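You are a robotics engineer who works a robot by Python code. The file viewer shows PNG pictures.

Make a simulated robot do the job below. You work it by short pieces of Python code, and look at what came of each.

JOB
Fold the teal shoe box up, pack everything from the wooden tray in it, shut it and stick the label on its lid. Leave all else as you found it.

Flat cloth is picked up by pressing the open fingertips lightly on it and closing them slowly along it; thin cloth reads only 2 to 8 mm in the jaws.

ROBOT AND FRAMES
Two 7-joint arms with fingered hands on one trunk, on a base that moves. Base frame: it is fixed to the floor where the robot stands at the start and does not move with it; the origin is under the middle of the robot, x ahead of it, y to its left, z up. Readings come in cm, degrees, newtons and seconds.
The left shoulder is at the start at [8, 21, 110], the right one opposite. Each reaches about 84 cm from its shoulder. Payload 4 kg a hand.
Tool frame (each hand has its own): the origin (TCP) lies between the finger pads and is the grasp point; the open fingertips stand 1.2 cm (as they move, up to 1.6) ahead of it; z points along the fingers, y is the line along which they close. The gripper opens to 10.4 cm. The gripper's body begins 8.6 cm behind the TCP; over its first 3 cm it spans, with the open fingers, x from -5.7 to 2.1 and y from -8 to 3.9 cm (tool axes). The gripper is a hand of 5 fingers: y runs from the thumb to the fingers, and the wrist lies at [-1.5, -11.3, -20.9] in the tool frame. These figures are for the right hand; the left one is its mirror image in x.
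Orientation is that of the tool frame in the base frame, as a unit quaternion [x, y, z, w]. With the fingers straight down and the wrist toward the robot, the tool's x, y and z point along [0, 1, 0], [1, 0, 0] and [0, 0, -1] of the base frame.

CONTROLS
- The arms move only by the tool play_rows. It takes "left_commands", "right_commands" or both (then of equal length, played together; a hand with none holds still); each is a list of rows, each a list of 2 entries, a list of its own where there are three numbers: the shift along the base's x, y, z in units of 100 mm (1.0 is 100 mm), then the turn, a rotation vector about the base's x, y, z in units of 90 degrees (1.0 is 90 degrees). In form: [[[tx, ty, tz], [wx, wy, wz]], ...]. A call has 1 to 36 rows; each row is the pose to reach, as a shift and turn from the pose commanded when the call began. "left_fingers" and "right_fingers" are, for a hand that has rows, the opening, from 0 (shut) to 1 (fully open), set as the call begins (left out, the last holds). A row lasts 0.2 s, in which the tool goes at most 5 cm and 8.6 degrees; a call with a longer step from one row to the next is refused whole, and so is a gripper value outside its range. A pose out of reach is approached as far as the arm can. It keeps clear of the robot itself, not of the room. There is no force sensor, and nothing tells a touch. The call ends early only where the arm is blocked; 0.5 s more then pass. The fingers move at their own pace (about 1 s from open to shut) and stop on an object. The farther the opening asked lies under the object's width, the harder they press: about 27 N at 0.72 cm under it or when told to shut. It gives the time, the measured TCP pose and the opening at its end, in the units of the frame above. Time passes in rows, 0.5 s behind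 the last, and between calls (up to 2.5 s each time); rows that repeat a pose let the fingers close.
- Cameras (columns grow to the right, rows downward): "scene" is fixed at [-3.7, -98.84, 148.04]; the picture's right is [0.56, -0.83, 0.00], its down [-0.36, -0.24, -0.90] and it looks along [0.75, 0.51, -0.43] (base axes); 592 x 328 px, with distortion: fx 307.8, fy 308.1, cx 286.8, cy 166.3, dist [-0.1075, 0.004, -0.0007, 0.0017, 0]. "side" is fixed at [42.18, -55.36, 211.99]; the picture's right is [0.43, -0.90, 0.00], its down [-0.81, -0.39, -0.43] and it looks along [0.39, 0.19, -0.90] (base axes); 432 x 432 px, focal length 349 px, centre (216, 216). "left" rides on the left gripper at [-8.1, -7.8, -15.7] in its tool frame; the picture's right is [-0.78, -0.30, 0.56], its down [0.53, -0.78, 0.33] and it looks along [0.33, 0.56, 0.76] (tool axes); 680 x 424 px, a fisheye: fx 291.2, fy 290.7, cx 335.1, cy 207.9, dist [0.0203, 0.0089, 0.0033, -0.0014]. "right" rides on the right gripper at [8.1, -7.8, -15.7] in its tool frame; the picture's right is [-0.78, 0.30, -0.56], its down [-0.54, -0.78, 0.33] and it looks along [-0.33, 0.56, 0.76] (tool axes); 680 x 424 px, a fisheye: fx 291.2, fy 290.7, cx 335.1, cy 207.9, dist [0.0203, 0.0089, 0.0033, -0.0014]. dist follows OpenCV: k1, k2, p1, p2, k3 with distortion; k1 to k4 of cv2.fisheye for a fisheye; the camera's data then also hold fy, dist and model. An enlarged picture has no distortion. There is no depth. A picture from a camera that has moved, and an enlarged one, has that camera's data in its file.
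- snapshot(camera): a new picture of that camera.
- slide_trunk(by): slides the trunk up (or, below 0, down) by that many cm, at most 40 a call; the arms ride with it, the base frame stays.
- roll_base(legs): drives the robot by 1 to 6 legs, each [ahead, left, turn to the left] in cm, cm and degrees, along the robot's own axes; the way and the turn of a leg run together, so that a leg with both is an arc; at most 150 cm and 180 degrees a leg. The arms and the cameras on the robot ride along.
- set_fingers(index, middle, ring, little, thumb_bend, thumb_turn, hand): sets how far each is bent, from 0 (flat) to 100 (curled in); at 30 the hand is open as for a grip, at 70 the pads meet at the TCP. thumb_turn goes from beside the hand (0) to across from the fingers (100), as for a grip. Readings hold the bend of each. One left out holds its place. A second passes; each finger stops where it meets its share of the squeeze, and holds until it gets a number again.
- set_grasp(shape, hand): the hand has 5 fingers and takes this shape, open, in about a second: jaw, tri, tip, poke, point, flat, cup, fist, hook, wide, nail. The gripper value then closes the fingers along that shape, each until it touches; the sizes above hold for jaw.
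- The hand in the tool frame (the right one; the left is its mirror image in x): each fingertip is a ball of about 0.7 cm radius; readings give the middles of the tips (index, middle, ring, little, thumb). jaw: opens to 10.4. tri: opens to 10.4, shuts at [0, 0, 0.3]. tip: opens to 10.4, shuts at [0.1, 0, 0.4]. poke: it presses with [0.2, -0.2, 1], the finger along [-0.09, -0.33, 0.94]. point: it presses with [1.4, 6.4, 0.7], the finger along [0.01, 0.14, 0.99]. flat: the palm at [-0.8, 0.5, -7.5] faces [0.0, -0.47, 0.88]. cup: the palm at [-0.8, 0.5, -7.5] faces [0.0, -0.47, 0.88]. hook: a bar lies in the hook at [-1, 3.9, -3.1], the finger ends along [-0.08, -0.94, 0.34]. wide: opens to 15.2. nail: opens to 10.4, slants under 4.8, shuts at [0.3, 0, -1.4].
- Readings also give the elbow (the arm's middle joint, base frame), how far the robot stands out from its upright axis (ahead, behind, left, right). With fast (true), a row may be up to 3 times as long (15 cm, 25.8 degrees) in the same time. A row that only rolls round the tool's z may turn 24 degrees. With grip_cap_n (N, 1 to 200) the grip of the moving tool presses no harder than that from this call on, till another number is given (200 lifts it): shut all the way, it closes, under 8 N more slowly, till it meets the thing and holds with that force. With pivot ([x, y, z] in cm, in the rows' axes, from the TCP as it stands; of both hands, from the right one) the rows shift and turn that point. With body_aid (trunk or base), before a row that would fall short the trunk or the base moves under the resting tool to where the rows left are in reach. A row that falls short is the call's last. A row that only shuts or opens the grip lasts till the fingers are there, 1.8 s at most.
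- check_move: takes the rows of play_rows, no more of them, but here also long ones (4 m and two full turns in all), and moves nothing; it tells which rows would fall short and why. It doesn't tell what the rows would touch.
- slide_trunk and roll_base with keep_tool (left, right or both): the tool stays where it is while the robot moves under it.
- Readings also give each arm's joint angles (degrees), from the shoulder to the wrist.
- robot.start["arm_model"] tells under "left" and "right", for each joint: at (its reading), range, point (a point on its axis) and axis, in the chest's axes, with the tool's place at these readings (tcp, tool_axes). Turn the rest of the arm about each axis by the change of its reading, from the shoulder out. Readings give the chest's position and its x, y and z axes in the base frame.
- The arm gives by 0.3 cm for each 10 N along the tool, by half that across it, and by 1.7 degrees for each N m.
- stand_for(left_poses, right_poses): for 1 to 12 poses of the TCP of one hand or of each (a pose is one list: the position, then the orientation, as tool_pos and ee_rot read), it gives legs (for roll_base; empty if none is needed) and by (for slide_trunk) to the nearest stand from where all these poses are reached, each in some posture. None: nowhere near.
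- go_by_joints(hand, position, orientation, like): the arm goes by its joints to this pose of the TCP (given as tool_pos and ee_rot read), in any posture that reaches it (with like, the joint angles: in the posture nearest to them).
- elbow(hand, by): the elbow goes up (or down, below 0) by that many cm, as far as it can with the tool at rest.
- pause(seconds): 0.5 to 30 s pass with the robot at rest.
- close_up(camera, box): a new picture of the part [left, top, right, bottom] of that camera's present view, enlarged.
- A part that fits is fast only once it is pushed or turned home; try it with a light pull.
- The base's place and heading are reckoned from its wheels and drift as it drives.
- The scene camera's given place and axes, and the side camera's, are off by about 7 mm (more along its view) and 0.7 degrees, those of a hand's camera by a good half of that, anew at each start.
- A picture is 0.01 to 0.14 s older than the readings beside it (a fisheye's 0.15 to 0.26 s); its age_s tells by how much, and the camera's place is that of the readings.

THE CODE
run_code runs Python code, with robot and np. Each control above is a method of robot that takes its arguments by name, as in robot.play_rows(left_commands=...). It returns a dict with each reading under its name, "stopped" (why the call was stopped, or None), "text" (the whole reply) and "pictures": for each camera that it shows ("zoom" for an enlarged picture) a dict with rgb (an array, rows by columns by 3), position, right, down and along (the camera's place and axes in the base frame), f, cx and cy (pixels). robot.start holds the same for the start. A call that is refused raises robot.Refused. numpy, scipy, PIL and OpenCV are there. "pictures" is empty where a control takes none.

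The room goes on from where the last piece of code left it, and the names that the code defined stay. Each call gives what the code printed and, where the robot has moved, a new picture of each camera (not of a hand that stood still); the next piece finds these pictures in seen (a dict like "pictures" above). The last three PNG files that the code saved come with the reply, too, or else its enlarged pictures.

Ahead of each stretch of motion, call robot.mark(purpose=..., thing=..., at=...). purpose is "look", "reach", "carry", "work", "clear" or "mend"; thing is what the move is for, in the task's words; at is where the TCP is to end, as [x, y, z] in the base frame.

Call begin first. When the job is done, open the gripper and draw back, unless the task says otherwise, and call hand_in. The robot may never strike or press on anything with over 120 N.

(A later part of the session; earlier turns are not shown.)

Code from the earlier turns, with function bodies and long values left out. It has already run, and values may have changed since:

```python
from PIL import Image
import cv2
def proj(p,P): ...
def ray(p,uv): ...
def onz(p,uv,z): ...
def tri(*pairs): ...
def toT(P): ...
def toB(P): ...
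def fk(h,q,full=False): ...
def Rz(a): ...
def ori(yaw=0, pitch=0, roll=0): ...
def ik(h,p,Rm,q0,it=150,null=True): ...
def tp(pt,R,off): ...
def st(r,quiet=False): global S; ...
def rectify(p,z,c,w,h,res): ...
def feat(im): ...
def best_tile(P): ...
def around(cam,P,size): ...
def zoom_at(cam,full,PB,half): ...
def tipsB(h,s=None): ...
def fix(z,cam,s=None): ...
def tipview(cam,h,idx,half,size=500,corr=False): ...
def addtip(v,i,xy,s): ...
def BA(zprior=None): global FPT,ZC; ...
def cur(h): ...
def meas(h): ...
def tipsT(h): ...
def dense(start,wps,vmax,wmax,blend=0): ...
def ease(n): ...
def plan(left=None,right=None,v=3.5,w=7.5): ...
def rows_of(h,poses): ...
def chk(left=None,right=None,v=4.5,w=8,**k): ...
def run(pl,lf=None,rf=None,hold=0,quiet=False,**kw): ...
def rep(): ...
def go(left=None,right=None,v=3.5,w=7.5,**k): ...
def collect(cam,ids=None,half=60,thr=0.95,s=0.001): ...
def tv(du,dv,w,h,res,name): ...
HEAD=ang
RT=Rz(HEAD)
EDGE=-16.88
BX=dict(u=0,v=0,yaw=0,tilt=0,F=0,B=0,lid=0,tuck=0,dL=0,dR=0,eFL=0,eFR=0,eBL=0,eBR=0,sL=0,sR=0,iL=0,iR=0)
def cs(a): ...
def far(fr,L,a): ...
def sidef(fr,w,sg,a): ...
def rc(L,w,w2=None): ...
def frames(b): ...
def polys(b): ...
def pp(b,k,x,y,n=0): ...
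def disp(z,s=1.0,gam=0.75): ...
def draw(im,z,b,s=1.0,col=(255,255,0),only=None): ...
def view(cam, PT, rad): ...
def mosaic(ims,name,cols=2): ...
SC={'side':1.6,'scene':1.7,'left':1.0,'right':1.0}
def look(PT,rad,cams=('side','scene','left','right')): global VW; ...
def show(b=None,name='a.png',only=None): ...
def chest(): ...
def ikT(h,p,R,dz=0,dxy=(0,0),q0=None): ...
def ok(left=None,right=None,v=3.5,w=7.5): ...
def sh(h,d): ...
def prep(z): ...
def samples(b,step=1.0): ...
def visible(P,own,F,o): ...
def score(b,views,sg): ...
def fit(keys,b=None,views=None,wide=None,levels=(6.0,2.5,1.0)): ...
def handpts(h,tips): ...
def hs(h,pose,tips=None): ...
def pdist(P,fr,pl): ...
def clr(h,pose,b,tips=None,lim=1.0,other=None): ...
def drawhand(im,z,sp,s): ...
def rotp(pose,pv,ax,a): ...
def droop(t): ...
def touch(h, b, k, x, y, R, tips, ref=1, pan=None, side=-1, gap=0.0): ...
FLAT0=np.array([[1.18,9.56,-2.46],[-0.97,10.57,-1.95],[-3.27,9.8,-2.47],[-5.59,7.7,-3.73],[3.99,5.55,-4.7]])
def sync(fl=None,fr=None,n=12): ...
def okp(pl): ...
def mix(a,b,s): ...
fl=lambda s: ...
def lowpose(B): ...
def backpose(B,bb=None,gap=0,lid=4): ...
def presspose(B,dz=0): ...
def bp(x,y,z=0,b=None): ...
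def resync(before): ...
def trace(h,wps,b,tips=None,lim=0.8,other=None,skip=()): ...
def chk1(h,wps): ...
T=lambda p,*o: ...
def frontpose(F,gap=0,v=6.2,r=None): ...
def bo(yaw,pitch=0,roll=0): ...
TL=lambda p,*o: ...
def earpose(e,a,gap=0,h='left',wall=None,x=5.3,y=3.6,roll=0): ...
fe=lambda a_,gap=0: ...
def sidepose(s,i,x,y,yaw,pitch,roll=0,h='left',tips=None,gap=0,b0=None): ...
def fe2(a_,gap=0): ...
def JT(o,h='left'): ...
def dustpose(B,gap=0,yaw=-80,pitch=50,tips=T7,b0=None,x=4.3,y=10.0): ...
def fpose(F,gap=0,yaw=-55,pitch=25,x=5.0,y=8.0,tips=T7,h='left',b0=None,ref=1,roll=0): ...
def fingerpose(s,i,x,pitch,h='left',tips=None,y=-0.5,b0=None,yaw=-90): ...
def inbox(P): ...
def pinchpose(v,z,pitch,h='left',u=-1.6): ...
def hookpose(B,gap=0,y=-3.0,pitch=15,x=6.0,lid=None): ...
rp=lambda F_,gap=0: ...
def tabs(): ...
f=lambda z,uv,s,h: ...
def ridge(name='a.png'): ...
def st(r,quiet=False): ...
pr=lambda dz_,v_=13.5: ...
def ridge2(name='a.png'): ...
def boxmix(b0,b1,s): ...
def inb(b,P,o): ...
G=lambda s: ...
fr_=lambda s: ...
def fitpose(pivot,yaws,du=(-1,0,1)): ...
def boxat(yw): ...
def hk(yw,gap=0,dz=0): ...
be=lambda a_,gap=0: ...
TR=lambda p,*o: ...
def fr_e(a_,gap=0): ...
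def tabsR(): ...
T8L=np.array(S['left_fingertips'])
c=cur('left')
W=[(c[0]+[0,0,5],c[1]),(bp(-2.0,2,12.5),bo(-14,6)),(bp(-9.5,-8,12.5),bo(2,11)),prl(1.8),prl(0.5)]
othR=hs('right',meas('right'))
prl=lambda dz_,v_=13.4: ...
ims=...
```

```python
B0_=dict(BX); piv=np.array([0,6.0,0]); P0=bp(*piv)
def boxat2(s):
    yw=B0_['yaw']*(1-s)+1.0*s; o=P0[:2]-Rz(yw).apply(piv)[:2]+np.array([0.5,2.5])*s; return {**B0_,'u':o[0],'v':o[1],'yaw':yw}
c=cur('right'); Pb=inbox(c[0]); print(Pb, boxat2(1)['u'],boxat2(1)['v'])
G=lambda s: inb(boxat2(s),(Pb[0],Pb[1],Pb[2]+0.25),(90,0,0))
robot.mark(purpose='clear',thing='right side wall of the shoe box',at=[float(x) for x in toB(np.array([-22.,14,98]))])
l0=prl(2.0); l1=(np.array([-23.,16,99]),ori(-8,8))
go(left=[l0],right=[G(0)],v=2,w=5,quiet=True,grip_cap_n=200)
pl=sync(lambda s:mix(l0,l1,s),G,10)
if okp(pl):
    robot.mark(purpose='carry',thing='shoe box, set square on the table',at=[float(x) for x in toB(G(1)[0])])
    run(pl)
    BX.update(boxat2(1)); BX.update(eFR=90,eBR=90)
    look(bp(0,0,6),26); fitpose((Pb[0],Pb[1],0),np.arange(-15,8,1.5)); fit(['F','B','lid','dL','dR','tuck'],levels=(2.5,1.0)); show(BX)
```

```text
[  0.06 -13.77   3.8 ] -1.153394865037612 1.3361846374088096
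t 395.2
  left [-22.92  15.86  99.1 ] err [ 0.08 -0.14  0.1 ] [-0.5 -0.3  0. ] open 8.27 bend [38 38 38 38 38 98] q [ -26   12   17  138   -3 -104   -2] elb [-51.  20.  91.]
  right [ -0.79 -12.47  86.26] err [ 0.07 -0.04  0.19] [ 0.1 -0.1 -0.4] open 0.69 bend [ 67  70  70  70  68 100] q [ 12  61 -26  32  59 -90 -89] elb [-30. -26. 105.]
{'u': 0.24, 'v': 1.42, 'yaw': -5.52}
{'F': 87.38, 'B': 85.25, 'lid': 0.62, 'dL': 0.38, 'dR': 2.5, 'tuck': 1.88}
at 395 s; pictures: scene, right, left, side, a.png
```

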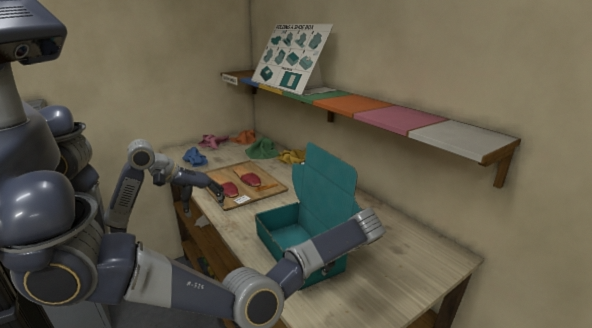

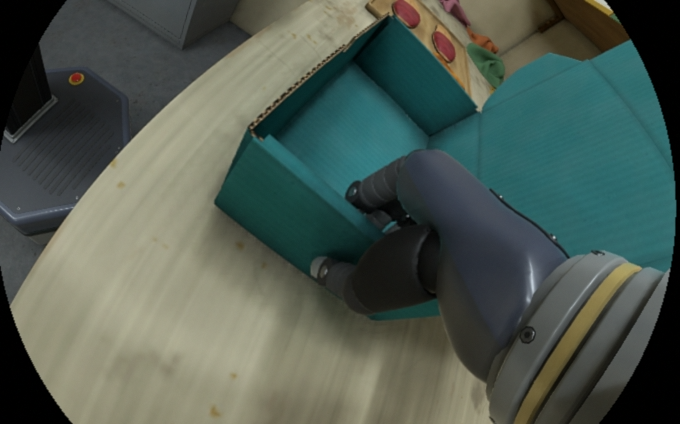

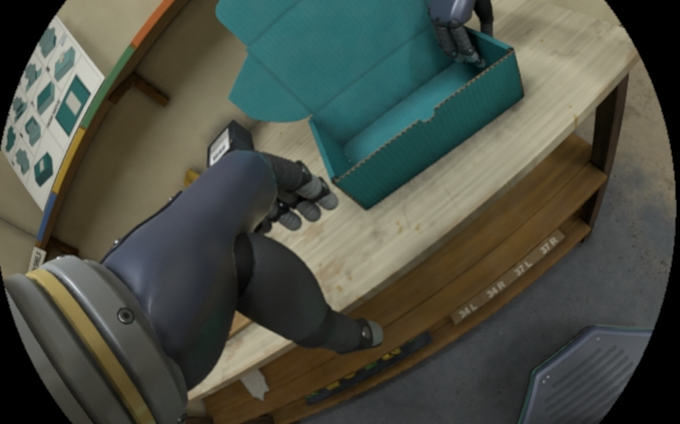

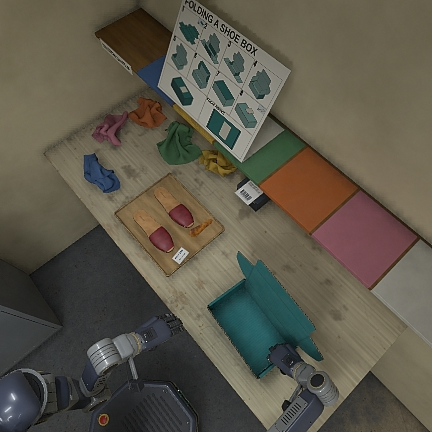

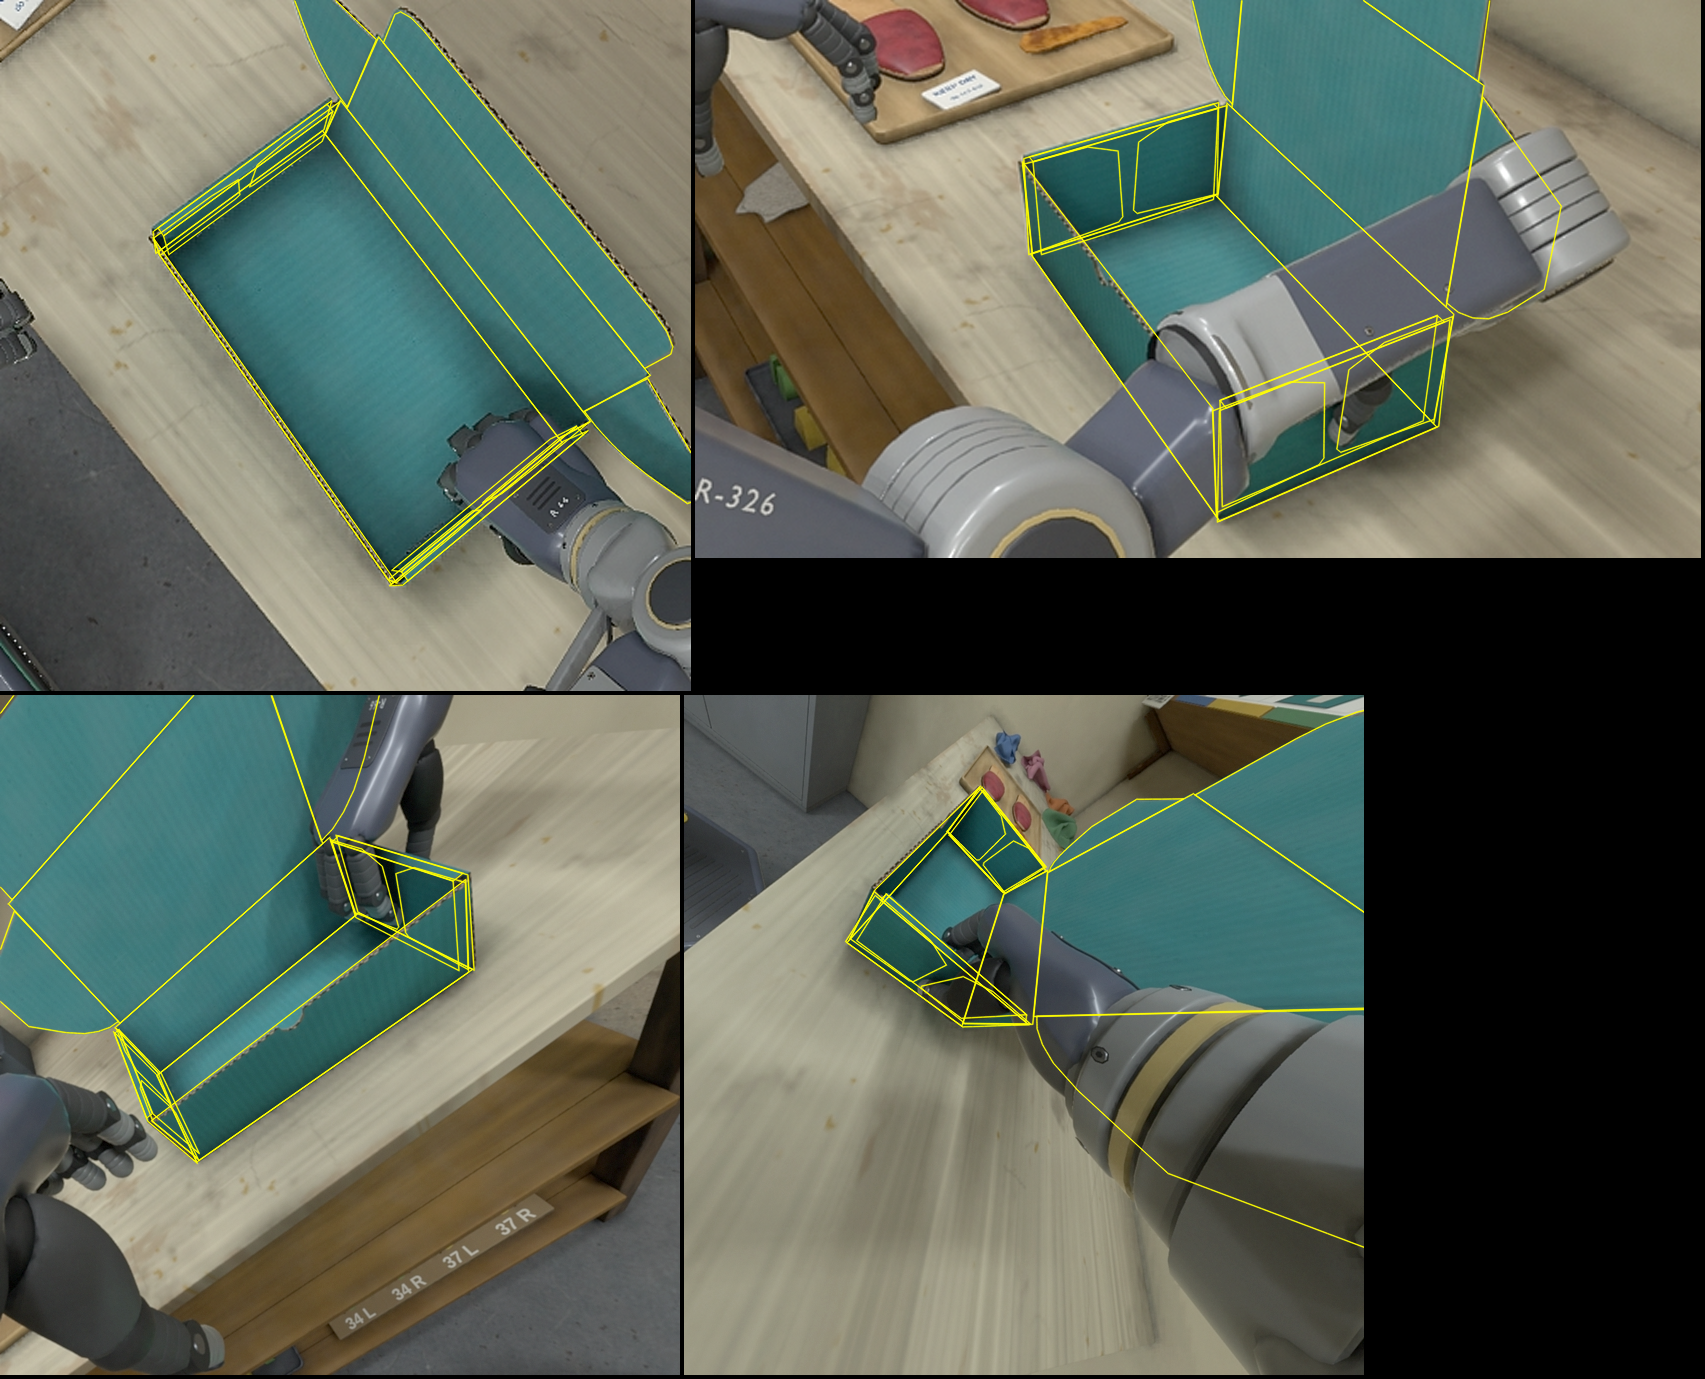

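```python
zt=view('side',[6,54,83],22); zc=view('scene',[6,54,83],20)
Image.fromarray(disp(zt,2.4,0.7)).save('a.png'); Image.fromarray(disp(zc,2.4,0.7)).save('b.png')
zg=robot.close_up(camera='side',box=[150,0,300,165])['pictures']['zoom']
Image.fromarray(disp(zg,2.6,0.7)).save('c.png')
```

```text
at 395 s; pictures: a.png, b.png, c.png
```

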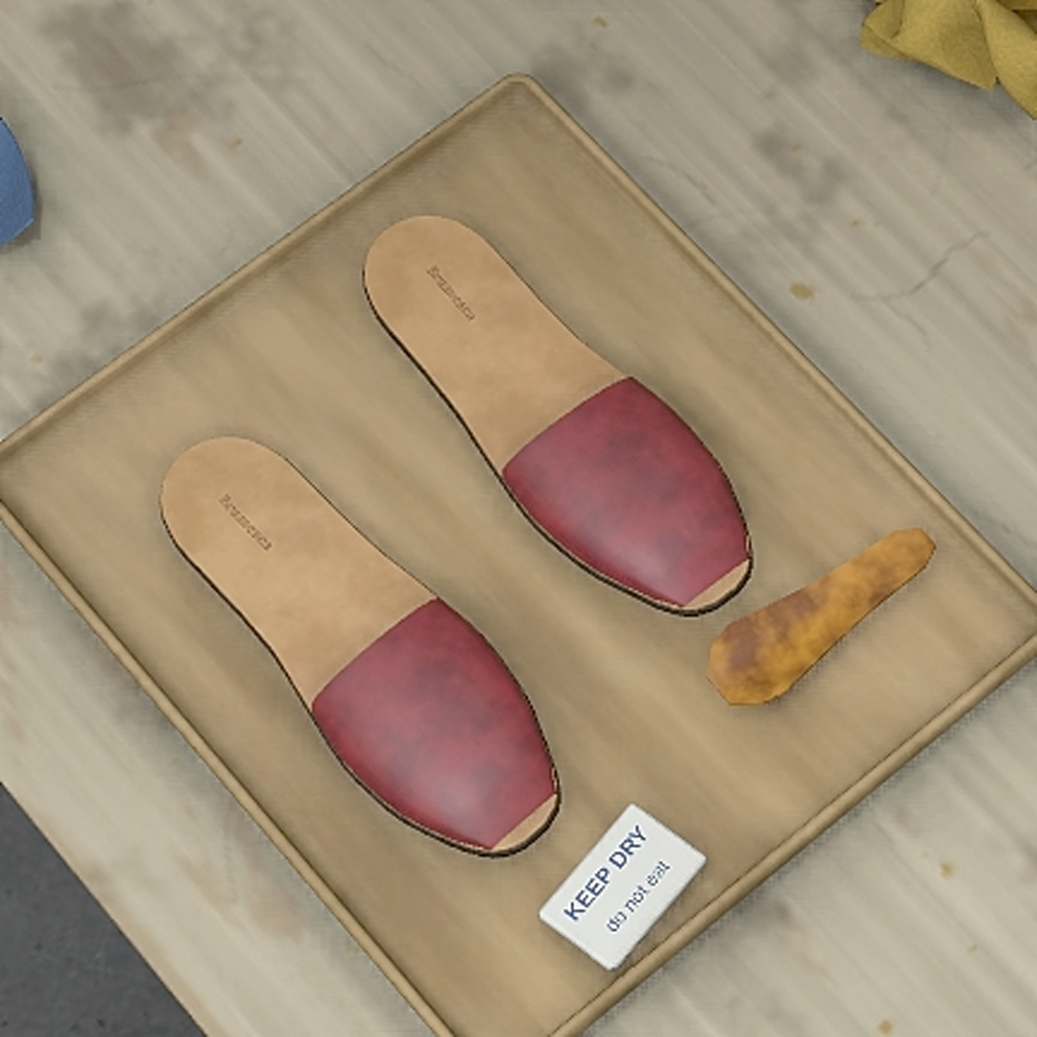

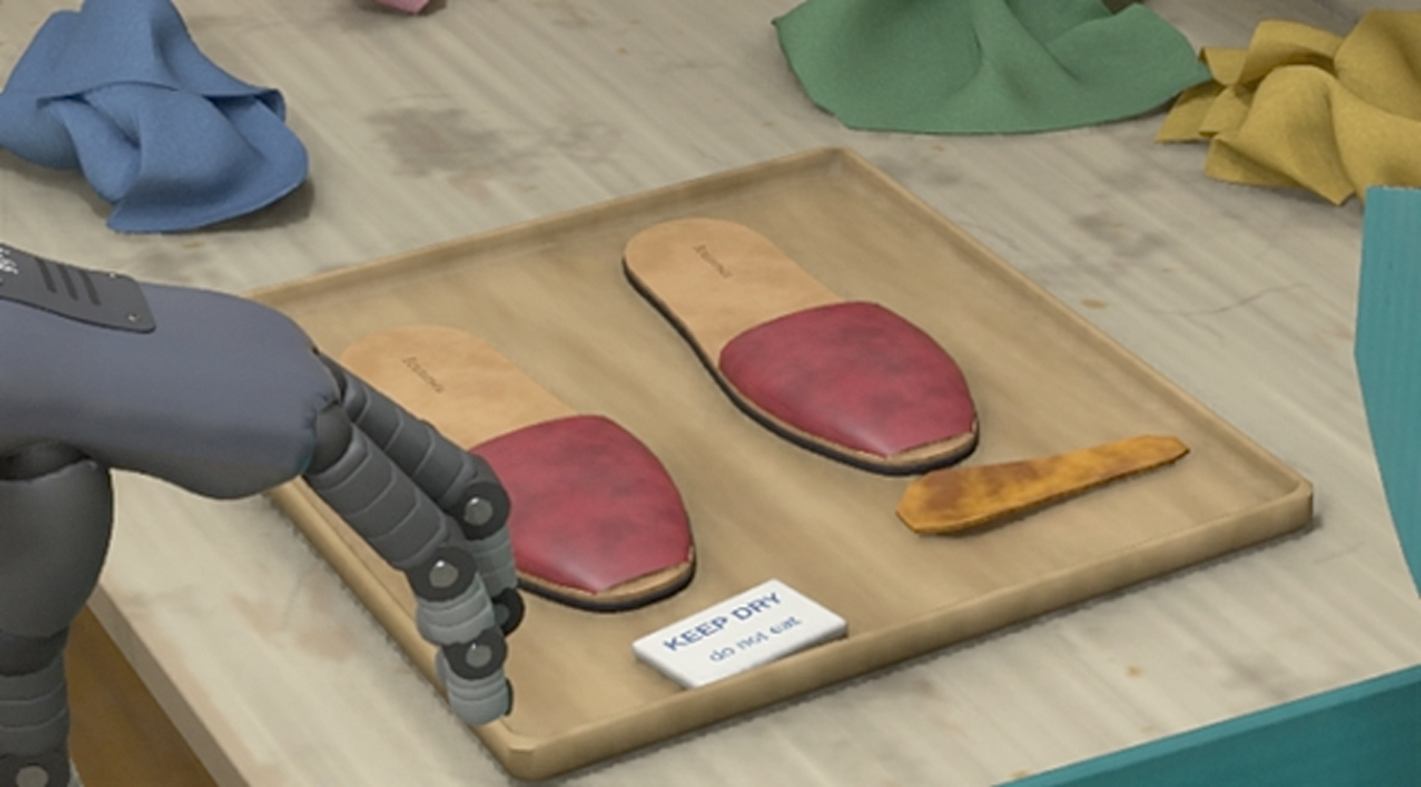

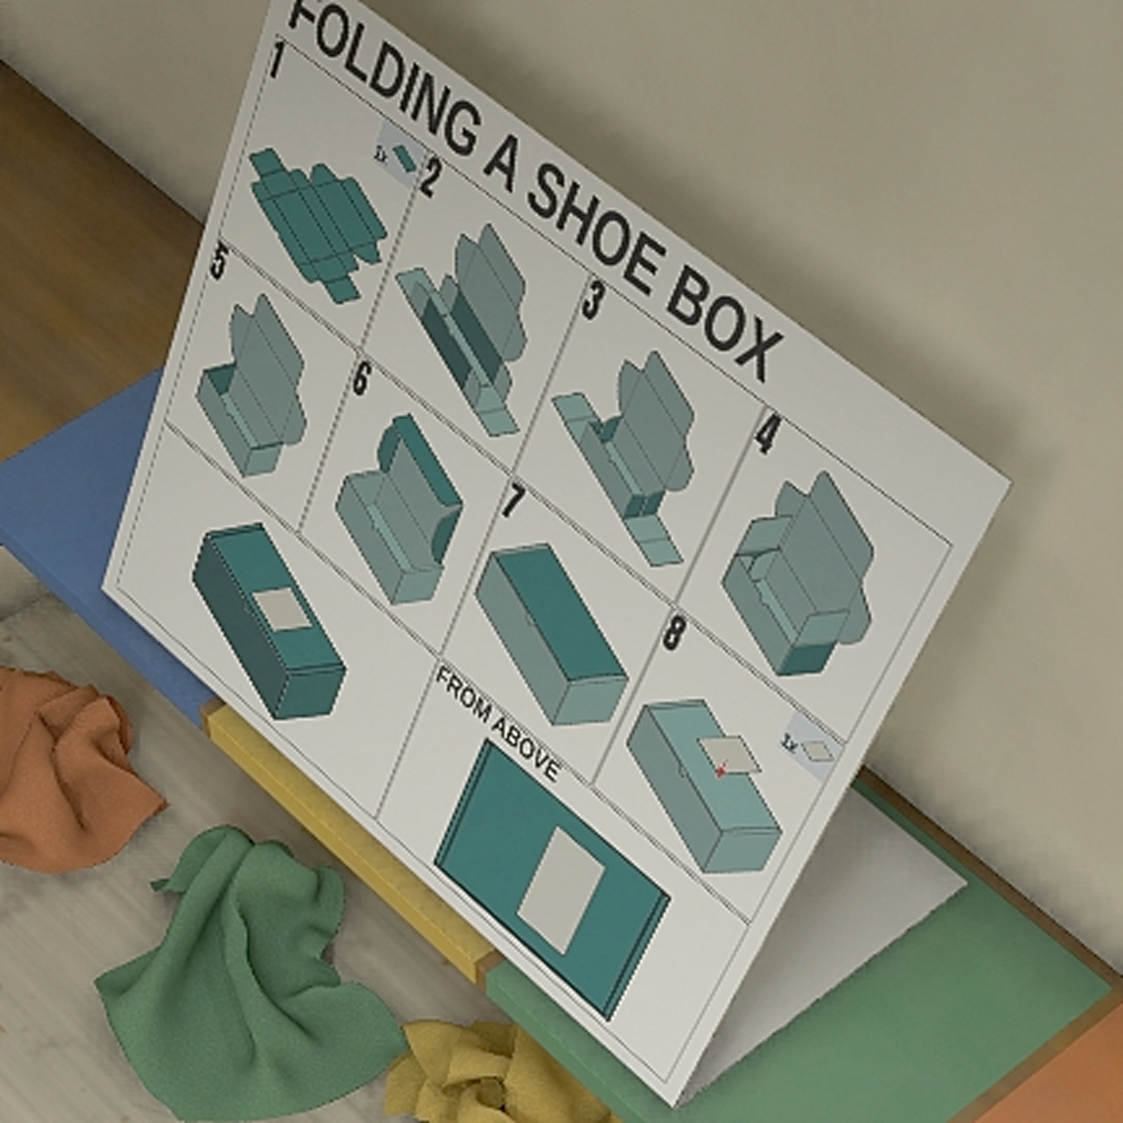

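```python
def t2(a,b):
    r_=tri((zt,np.array(a)/2.4),(zc,np.array(b)/2.4)); P=r_[0] if isinstance(r_,tuple) else r_
    return toT(P).round(2), (np.round(r_[1],2) if isinstance(r_,tuple) else '')
for nm,a,b in [('sach far-left',(633,804),(775,580)),('sach far-right',(706,858),(846,622)),('sach near-left',(540,913),(633,645)),
 ('horn tip',(935,546),(1189,451)),('horn tip2',(922,528),(1175,436)),('horn wide',(708,676),(897,512)),('horn wide2',(729,704),(920,533)),
 ('far vamp n',(503,471),(719,359)),('far toe n',(683,604),(885,457)),('far toe f',(748,557),(973,428)),('far logo',(450,292),(712,262)),
 ('near toe n',(493,848),(598,592)),('near toe f',(555,793),(690,558)),('near logo',(245,522),(423,375)),('tray far-left',(517,75),(834,148))]:
    print(nm,*t2(a,b))
def tv2(z,zz,c,w,h,res,name):
    im,m=rectify(z,zz,c,w,h,res); im=np.clip(255*(im/255.)**0.7*1.15,0,255).astype(np.uint8).copy(); H_,W_=im.shape[:2]
    for a in range(-40,100,2):
        y=int(H_/2-(a-c[0])*res); x=int(W_/2-(a-c[1])*res)
        if 0<=y<H_: cv2.putText(im,str(a),(2,y+4),0,0.4,(255,255,0),1)
        if 0<=x<W_: cv2.putText(im,str(a),(x-8,12),0,0.4,(255,255,0),1)
        for b in range(-40,100,2):
            xx=int(W_/2-(b-c[1])*res)
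            if 0<=y<H_ and 0<=xx<W_: cv2.circle(im,(xx,y),1,(0,0,255),-1)
    if name: Image.fromarray(im).save(name)
    return im
tv2(zt,83.5,(6,54),40,34,30,'a.png');
```

```text
sach far-left [ 1.68 41.34 82.94] [0.01 0.01]
sach far-right [ 2.42 37.63 82.92] [0.01 0.01]
sach near-left [-3.97 40.25 82.87] [0. 0.]
horn tip [18.4  41.98 82.52] [0.02 0.02]
horn tip2 [18.45 42.91 82.7 ] [0.02 0.02]
horn wide [ 7.55 43.74 82.58] [0.01 0.01]
horn wide2 [ 7.52 42.22 82.47] [0.11 0.11]
far vamp n [ 6.87 56.31 83.38] [0. 0.]
far toe n [ 8.72 46.74 83.04] [0.01 0.01]
far toe f [12.07 46.45 83.34] [0.05 0.05]
far logo [10.56 64.73 83.01] [0.02 0.02]
near toe n [-3.72 43.52 83.17] [0. 0.]
near toe f [-0.38 43.62 83.35] [0.06 0.06]
near logo [-2.58 61.74 83.08] [0.01 0.01]
tray far-left [19.39 71.3  83.3 ] [0.04 0.04]
at 395 s; pictures: a.png
```

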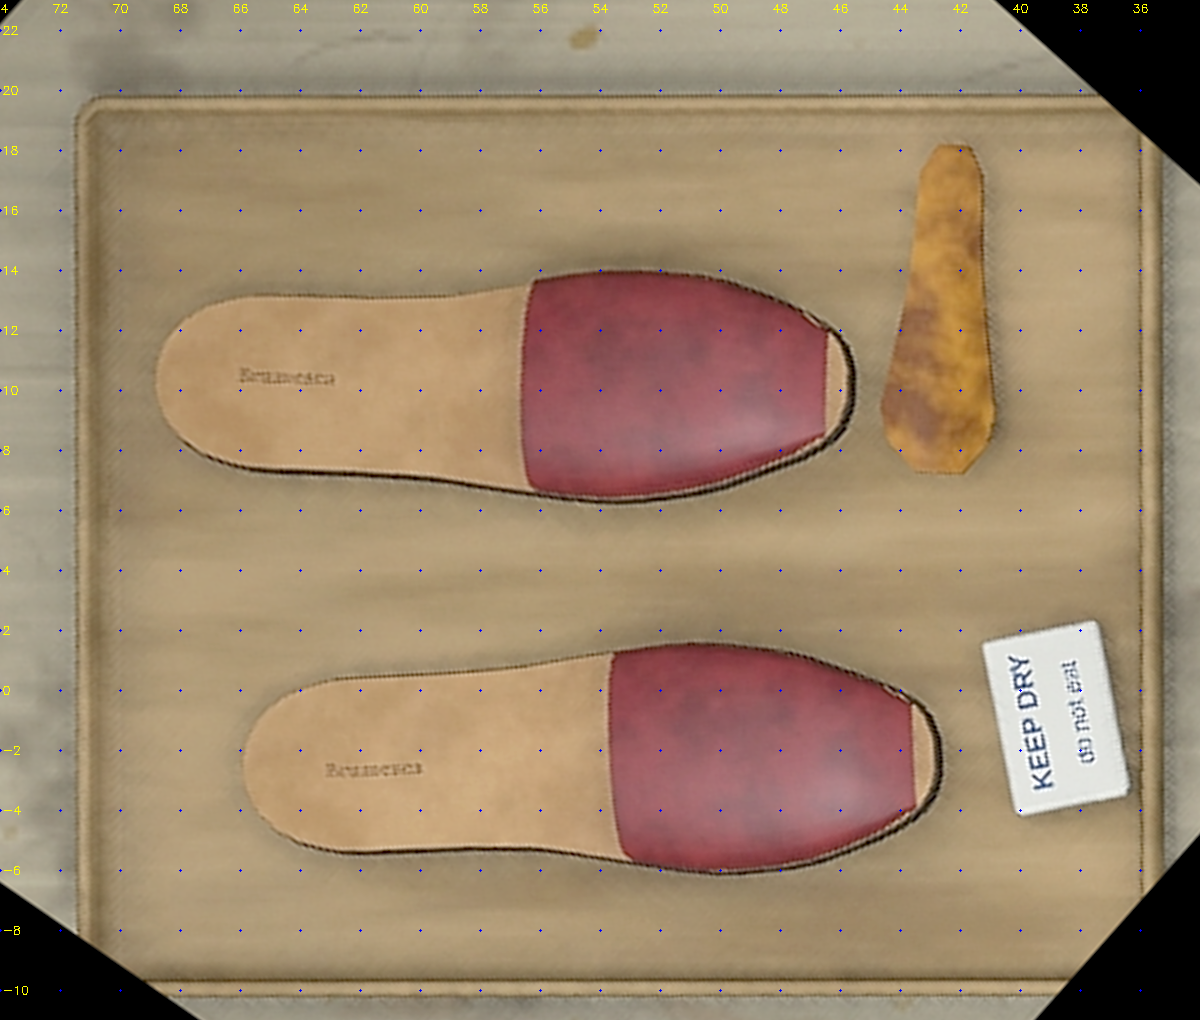

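```python
zl1=view('side',[39,38,88],11); zl2=view('left',[39,38,88],10); zl3=view('right',[39,38,88],10); zl4=view('scene',[39,38,88],10)
mosaic([disp(zl1,1.6,0.6),disp(zl2,1.0,0.6),disp(zl3,1.0,0.6),disp(zl4,1.7,0.6)],'a.png')
```

```text
at 395 s; pictures: a.png
```

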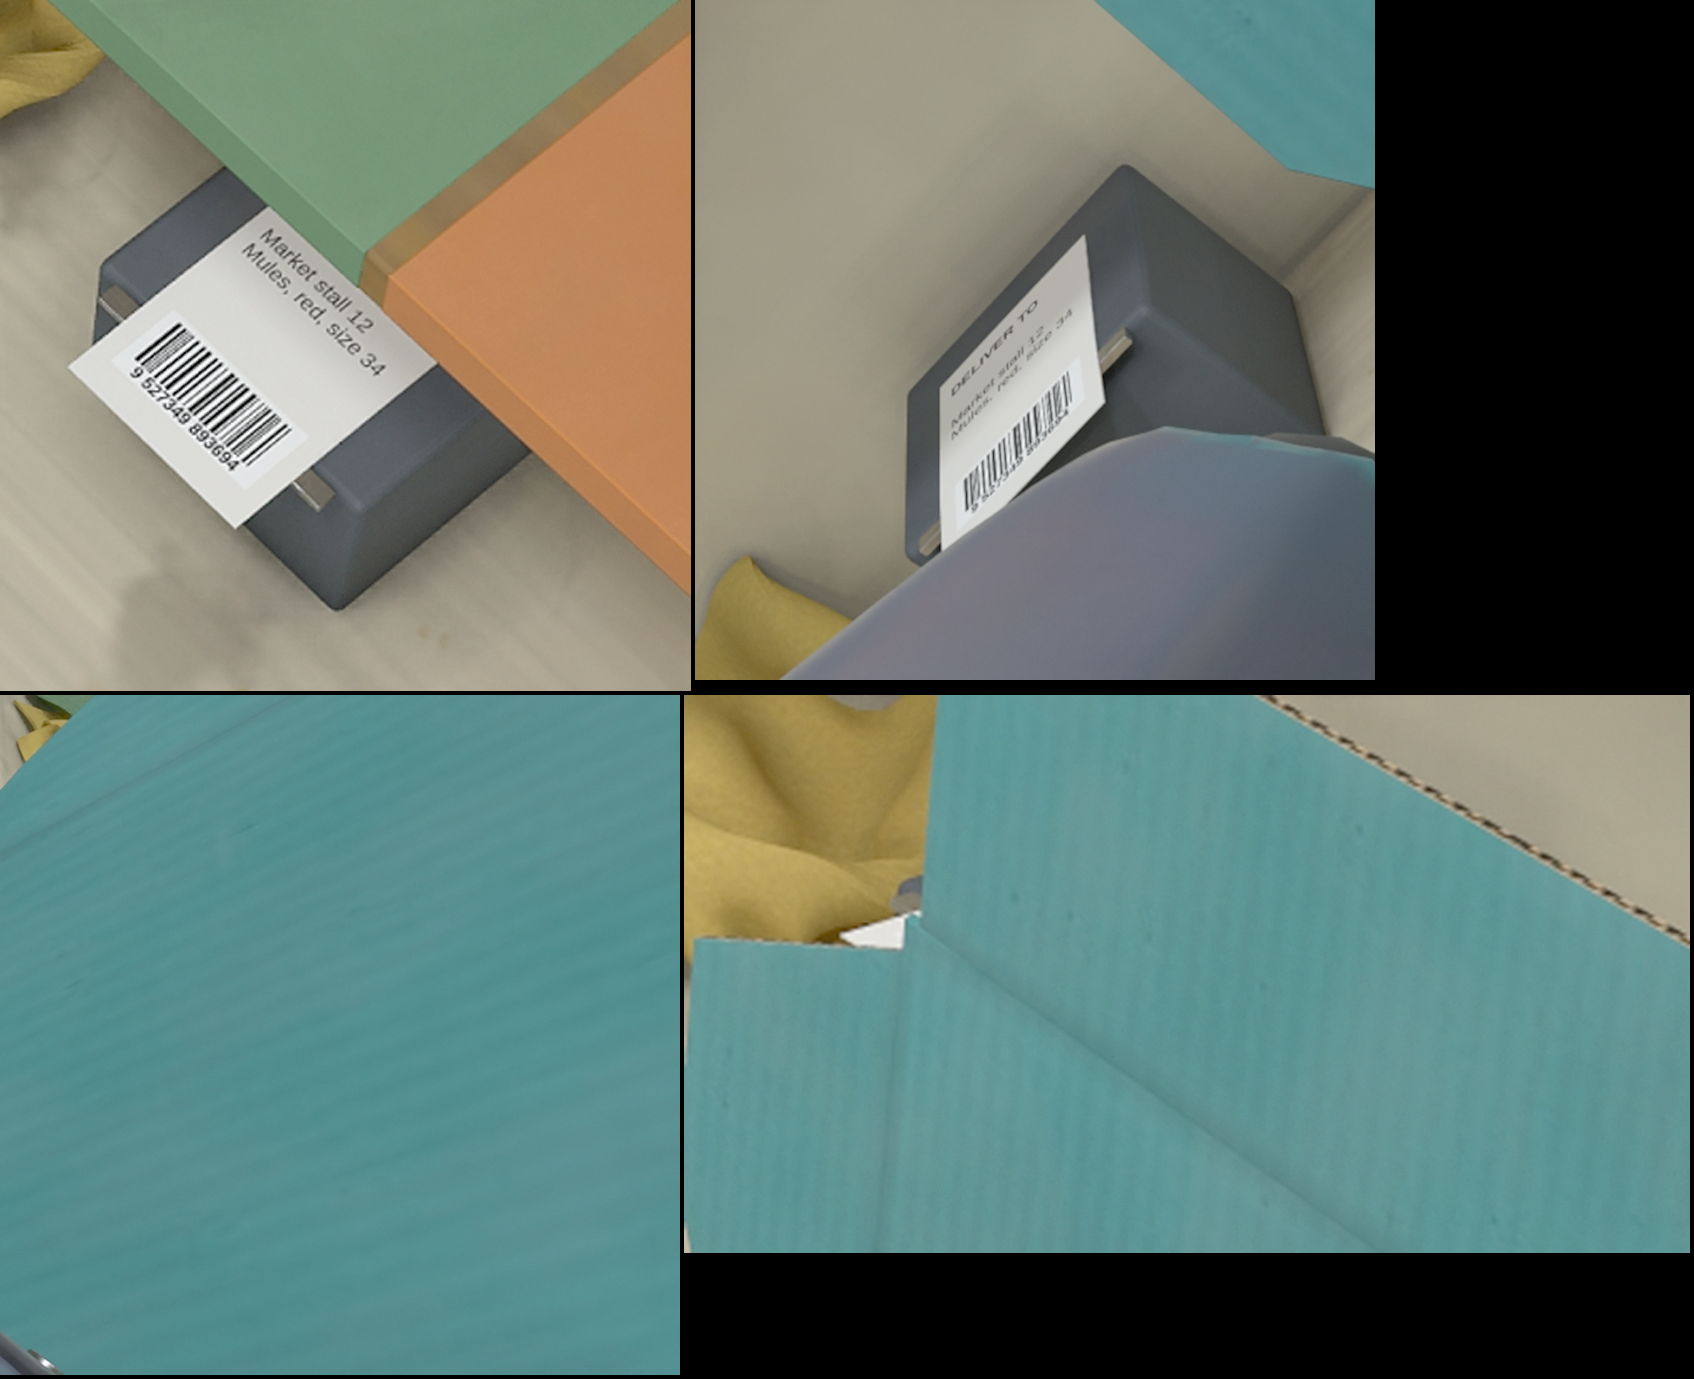

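```python
def t3(*prs):
    X,e=tri(*[(z,np.array(uv)/s) for z,uv,s in prs]); return toT(X).round(2),e
print('near-right',t3((zl1,(236,528),1.6),(zl2,(1105-695,402),1.0)))
print('near-left',t3((zl1,(68,366),1.6),(zl4,(839-684,935-695),1.7)))
print('bar right',t3((zl1,(333,495),1.6),(zl2,(1131-695,333),1.0)))
print('bar left',t3((zl1,(99,297),1.6),(zl2,(921-695,549),1.0)))
print('block top near-right',t3((zl1,(358,505),1.6),(zl2,(1146-695,310),1.0)))
print('34',t3((zl1,(383,372),1.6),(zl2,(1072-695,313),1.0)))
for zz in (90.5,91,91.5): print(zz,[toT(onz(zl2,np.array(uv,float),zz)).round(1) for uv in((1085-695,236),(940-695,387),(1105-695,402))],[toT(onz(zl1,np.array(uv)/1.6,zz)).round(1) for uv in((236,528),(68,366),(436,362),(269,207))])
```

```text
near-right (array([31.43, 35.4 , 89.09]), [0.09, 0.09])
near-left (array([31.27, 43.02, 89.39]), [0.02, 0.02])
bar right (array([34.6 , 34.29, 88.8 ]), [0.12, 0.12])
bar left (array([33.87, 44.16, 89.13]), [0.14, 0.14])
block top near-right (array([34.92, 33.5 , 88.84]), [0.12, 0.12])
34 (array([38.66, 36.33, 89.13]), [0.05, 0.05])
90.5 [array([[38.5, 33.8, 90.5]]), array([[38.7, 41.1, 90.5]]), array([[27.6, 33.8, 90.5]])] [array([[30.8, 35. , 90.5]]), array([[30.8, 42.6, 90.5]]), array([[39.5, 35.1, 90.5]]), array([[39.5, 42.6, 90.5]])]
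91 [array([[36.9, 33.3, 91. ]]), array([[37.2, 40.4, 91. ]]), array([[26.3, 33.3, 91. ]])] [array([[30.6, 34.9, 91. ]]), array([[30.6, 42.4, 91. ]]), array([[39.2, 34.9, 91. ]]), array([[39.2, 42.4, 91. ]])]
91.5 [array([[35.3, 32.8, 91.5]]), array([[35.6, 39.7, 91.5]]), array([[24.9, 32.7, 91.5]])] [array([[30.4, 34.7, 91.5]]), array([[30.4, 42.2, 91.5]]), array([[39. , 34.8, 91.5]]), array([[39. , 42.2, 91.5]])]
at 395 s; pictures: none, as the robot has not moved
```

```python
def ikS(h,p,R,stand,q0s):
    u_,v_,hd,z_=stand; c=toB([u_,v_,z_]); A=(RT*Rz(hd)).as_matrix(); best=None
    for q0 in q0s:
        q,e1,e2,mg,pts=ik(h,A.T@(toB(p)-c),A.T@(RT*R).as_matrix(),q0)
        sc_=mg if e1<0.1 and e2<1 else -e1-e2/10
        if best is None or sc_>best[0]: best=(sc_,q)
    return best
Q0S=[[0,40,0,60,30,-80,-40],[30,60,-60,60,70,-70,-60],[-20,20,20,100,0,-80,20]]
TR=lambda p,*o: tp(p,bo(*o),FLAT0[1])
P=lambda *a:np.array(a,float)
keys={'slip1':('left',P(-2.2,51.3,83.3),ori(0)),'slip2':('left',P(10.2,54.3,83.3),ori(0)),'horn+':('left',P(13.7,42.5,81.5),ori(90)),'horn-':('left',P(13.7,42.5,81.5),ori(-90)),
'sach':('left',P(-0.8,38.8,81.5),ori(-79)),'put1':('left',bp(2.8,-2,3.5),bo(0,30)),'put2':('left',bp(-2,0,4),bo(0,-15)),'label':('left',P(32.5,39.2,89.4),ori(0,55)),
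'dL0':('left',*TL(bp(10.5,18,15),-70,20)),'dL1':('left',*TL(bp(3,9,15),-70,20)),'dR0':('right',*TR(bp(10.5,-18,15),70,20)),'dR1':('right',*TR(bp(3,-9,15),70,20)),
'tk0':('right',*TR(bp(11,-3,32.5),25,10)),'tk1':('right',*TR(bp(2,-3,22),25,10)),'tk2':('right',*TR(bp(-8,-3,14),25,10))}
for stand in [(-53,8,0,121),(-53,8,0,112),(-52,12,-8,112),(-52,15,-15,112),(-51,14,-10,108)]:
    print(stand,' '.join('%s %d'%(k,ikS(h,p,R,stand,Q0S)[0]) for k,(h,p,R) in keys.items()))
print(toT(chest()[0]), S['stands out'], S['robot x, y, heading'])
```

```text
(-53, 8, 0, 121) slip1 43 slip2 42 horn+ -4 horn- -29 sach 34 put1 66 put2 35 label -3 dL0 32 dL1 42 dR0 29 dR1 36 tk0 38 tk1 21 tk2 8
(-53, 8, 0, 112) slip1 35 slip2 50 horn+ 19 horn- -25 sach 30 put1 55 put2 32 label 15 dL0 29 dL1 40 dR0 26 dR1 34 tk0 28 tk1 23 tk2 2
(-52, 12, -8, 112) slip1 24 slip2 43 horn+ 31 horn- -10 sach 32 put1 51 put2 30 label 39 dL0 33 dL1 42 dR0 22 dR1 33 tk0 30 tk1 27 tk2 5
(-52, 15, -15, 112) slip1 19 slip2 36 horn+ 33 horn- 15 sach 26 put1 49 put2 31 label 49 dL0 35 dL1 42 dR0 8 dR1 31 tk0 32 tk1 33 tk2 11
(-51, 14, -10, 108) slip1 19 slip2 38 horn+ 30 horn- 14 sach 31 put1 45 put2 32 label 52 dL0 33 dL1 42 dR0 19 dR1 30 tk0 25 tk1 29 tk2 5
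[-61.9    1.26 121.01] [67.6, 27.0, 29.6, 33.3] [3.77, -34.91, -22.0]
at 395 s; pictures: none, as the robot has not moved
```

```python
fl_=fix(robot.snapshot(camera='left')['pictures']['left'],'left'); fs=fix(robot.snapshot(camera='side')['pictures']['side'],'side'); fc=fix(robot.snapshot(camera='scene')['pictures']['scene'],'scene')
def drawT(im,z,P_,s,col):
    uv=proj(z,toB(np.array(P_)))*s; cv2.polylines(im,[uv.astype(np.int32)],False,col,1)
iml=disp(fl_,2.0,0.6).copy(); imc=disp(fc,2.0,0.6).copy()
for im_,z_ in((iml,fl_),(imc,fc)):
    for zz,col in((0,(255,255,0)),(20,(255,0,0)),(40,(0,255,0)),(82,(0,255,255))):
        drawT(im_,z_,[[EDGE,v_,zz] for v_ in np.linspace(-35,90,40)],2.0,col)
    drawT(im_,z_,[[EDGE,-35.3,zz] for zz in np.linspace(0,82,20)],2.0,(255,0,255))
Image.fromarray(iml).save('a.png'); Image.fromarray(imc).save('b.png')
ims_=disp(fs,2.0,0.6).copy()
for zz,col in((0,(255,255,0)),(25,(255,0,0))):
    drawT(ims_,fs,[[-61.9+29*np.cos(a),1.26+29*np.sin(a),zz] for a in np.linspace(0,6.3,60)],2.0,col)
Image.fromarray(ims_).save('c.png')
```

```text
at 395 s; pictures: a.png, b.png, c.png
```

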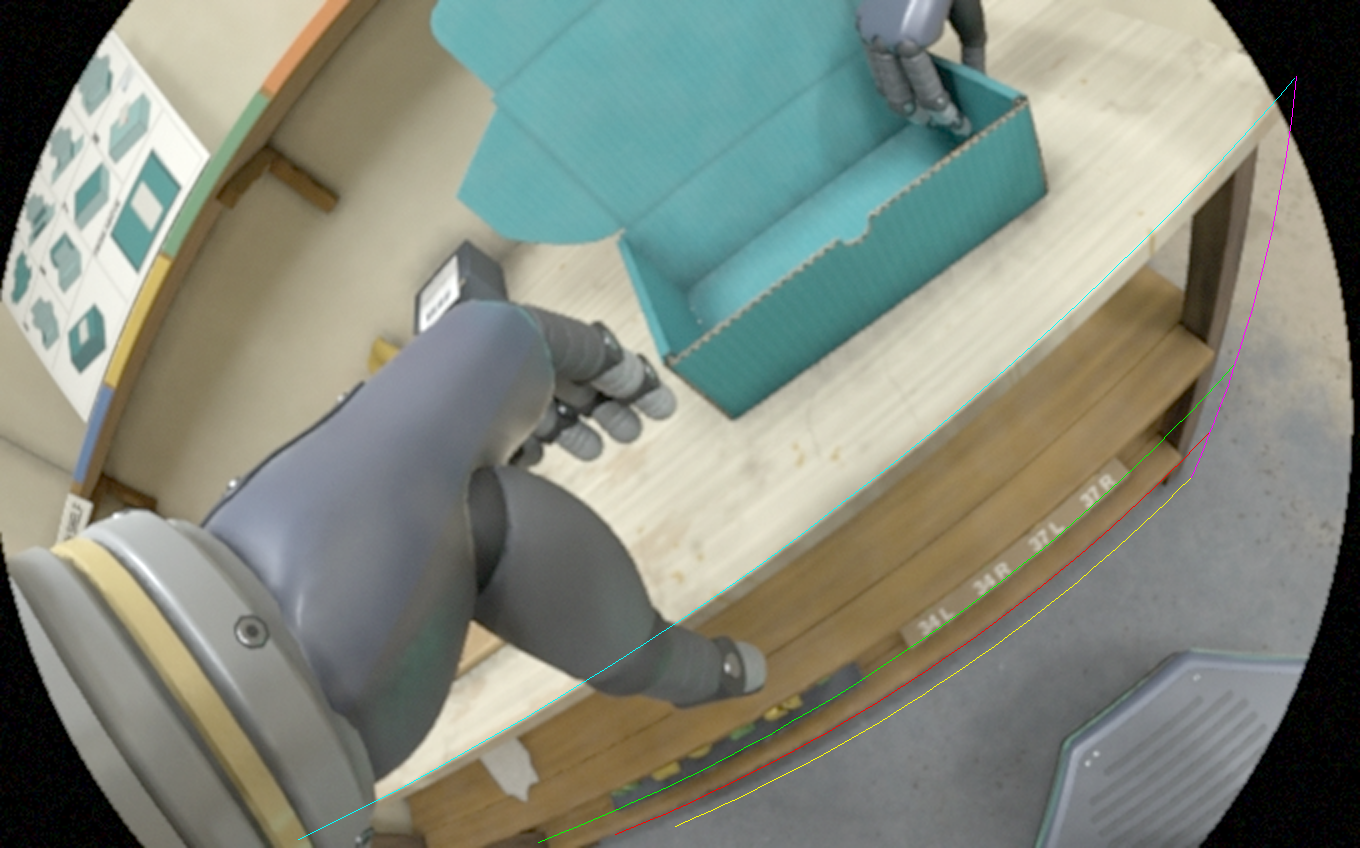

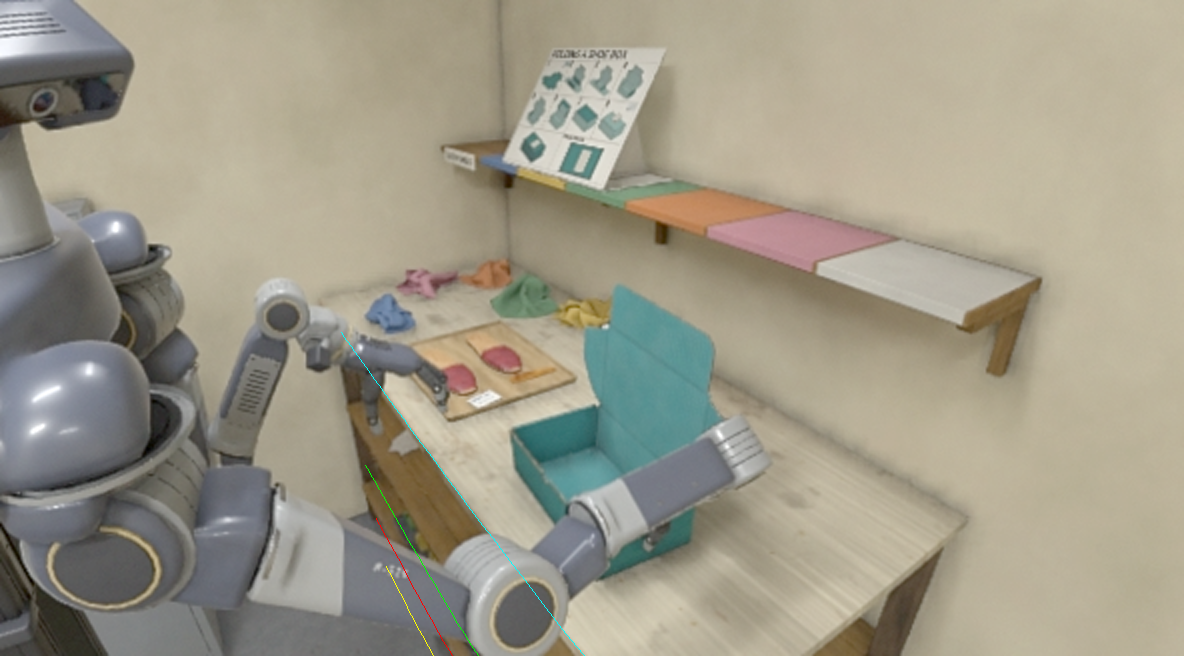

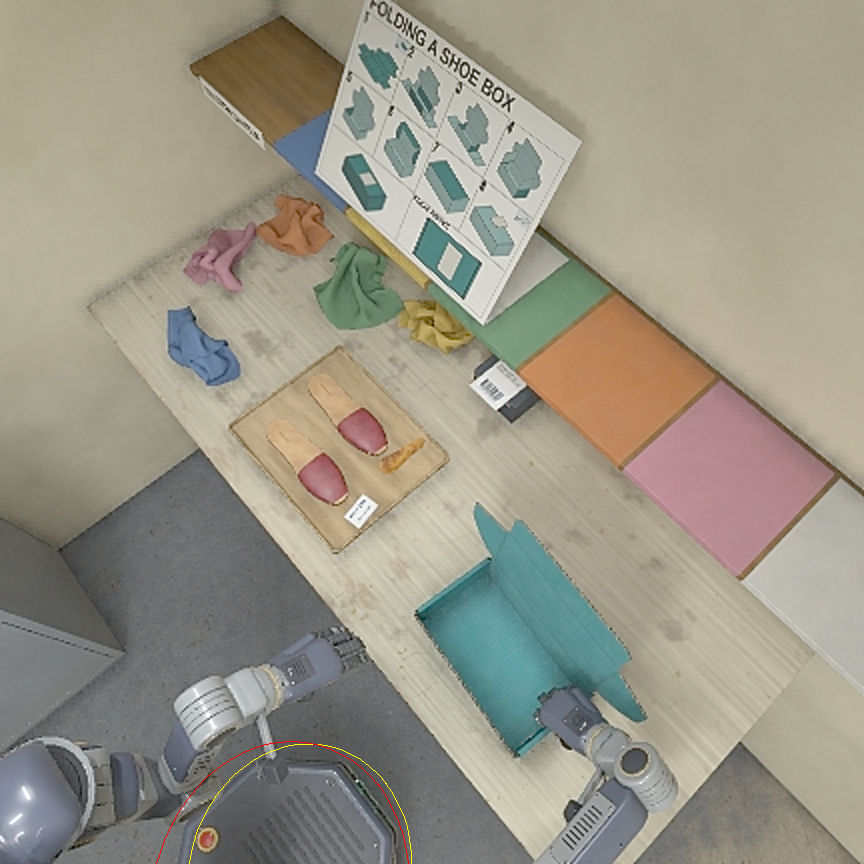

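```python
c0T=toT(chest()[0]); hd0=S['robot x, y, heading'][2]-HEAD; print(c0T,hd0)
NS=np.array([-52.,12,115]); nh=-8.0
def pre(p,R): Q=Rz(hd0-nh); return (c0T+Q.apply(np.array(p,float)-NS),Q*R)
Lp=pre([-5,49,95],ori(0,5)); Rp=pre([-19,-26,97],ori(25,10))
c=cur('right')
WR=[(c[0]+[0,0,1.0],c[1]),(c[0]+[0,0,7.5],c[1]),(c[0]+[-7,-8,14],ori(65,5)),Rp]
print(Lp[0],Rp[0],trace('right',WR,BX,JT(0.4,'right'),0.8))
if ok(left=[Lp],right=WR):
    robot.mark(purpose='clear',thing='shoe box',at=[float(x) for x in toB(Rp[0])])
    go(left=[Lp],right=WR,v=3.5,w=7.5,rf=0.4,lf=1.0)
    look(bp(0,0,6),26); fit(['u','v','yaw'],levels=(2.5,1.0)); fit(['F','B'],levels=(2.5,1.0)); show(BX)
    z1=view('side',bp(0,-12,3),9); z2=view('side',bp(0,12,3),9); z3=view('right',bp(0,12,3),9); z4=view('left',bp(0,-12,3),9)
    mosaic([disp(z1,1.6,0.5),disp(z2,1.6,0.5),disp(z3,1.0,0.5),disp(z4,1.0,0.5)],'b.png')
```

```text
[-61.9    1.26 121.01] 0.5300000000000011
[-20.91  44.83 101.01] [-23.63 -31.42 103.01] True
t 399.0
  left [-20.89  44.76 101.13] err [ 0.02 -0.07  0.12] [-0.1 -0.3 -0.2] open 9.82 bend [32 30 30 33 34 97] q [  18   39   35  113    8 -114  -40] elb [-37.  27.  96.]
  right [-23.57 -31.3  103.11] err [0.06 0.12 0.1 ] [ 0.2 -0.1 -0.1] open 4.18 bend [ 54  54  54  54  53 100] q [  81   40  -39  116   76 -103  -28] elb [-52. -38.  97.]
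{'u': 0.33, 'v': 1.27, 'yaw': -4.78}
{'F': 87.38, 'B': 85.25}
at 401 s; pictures: scene, right, left, side, a.png, b.png
```

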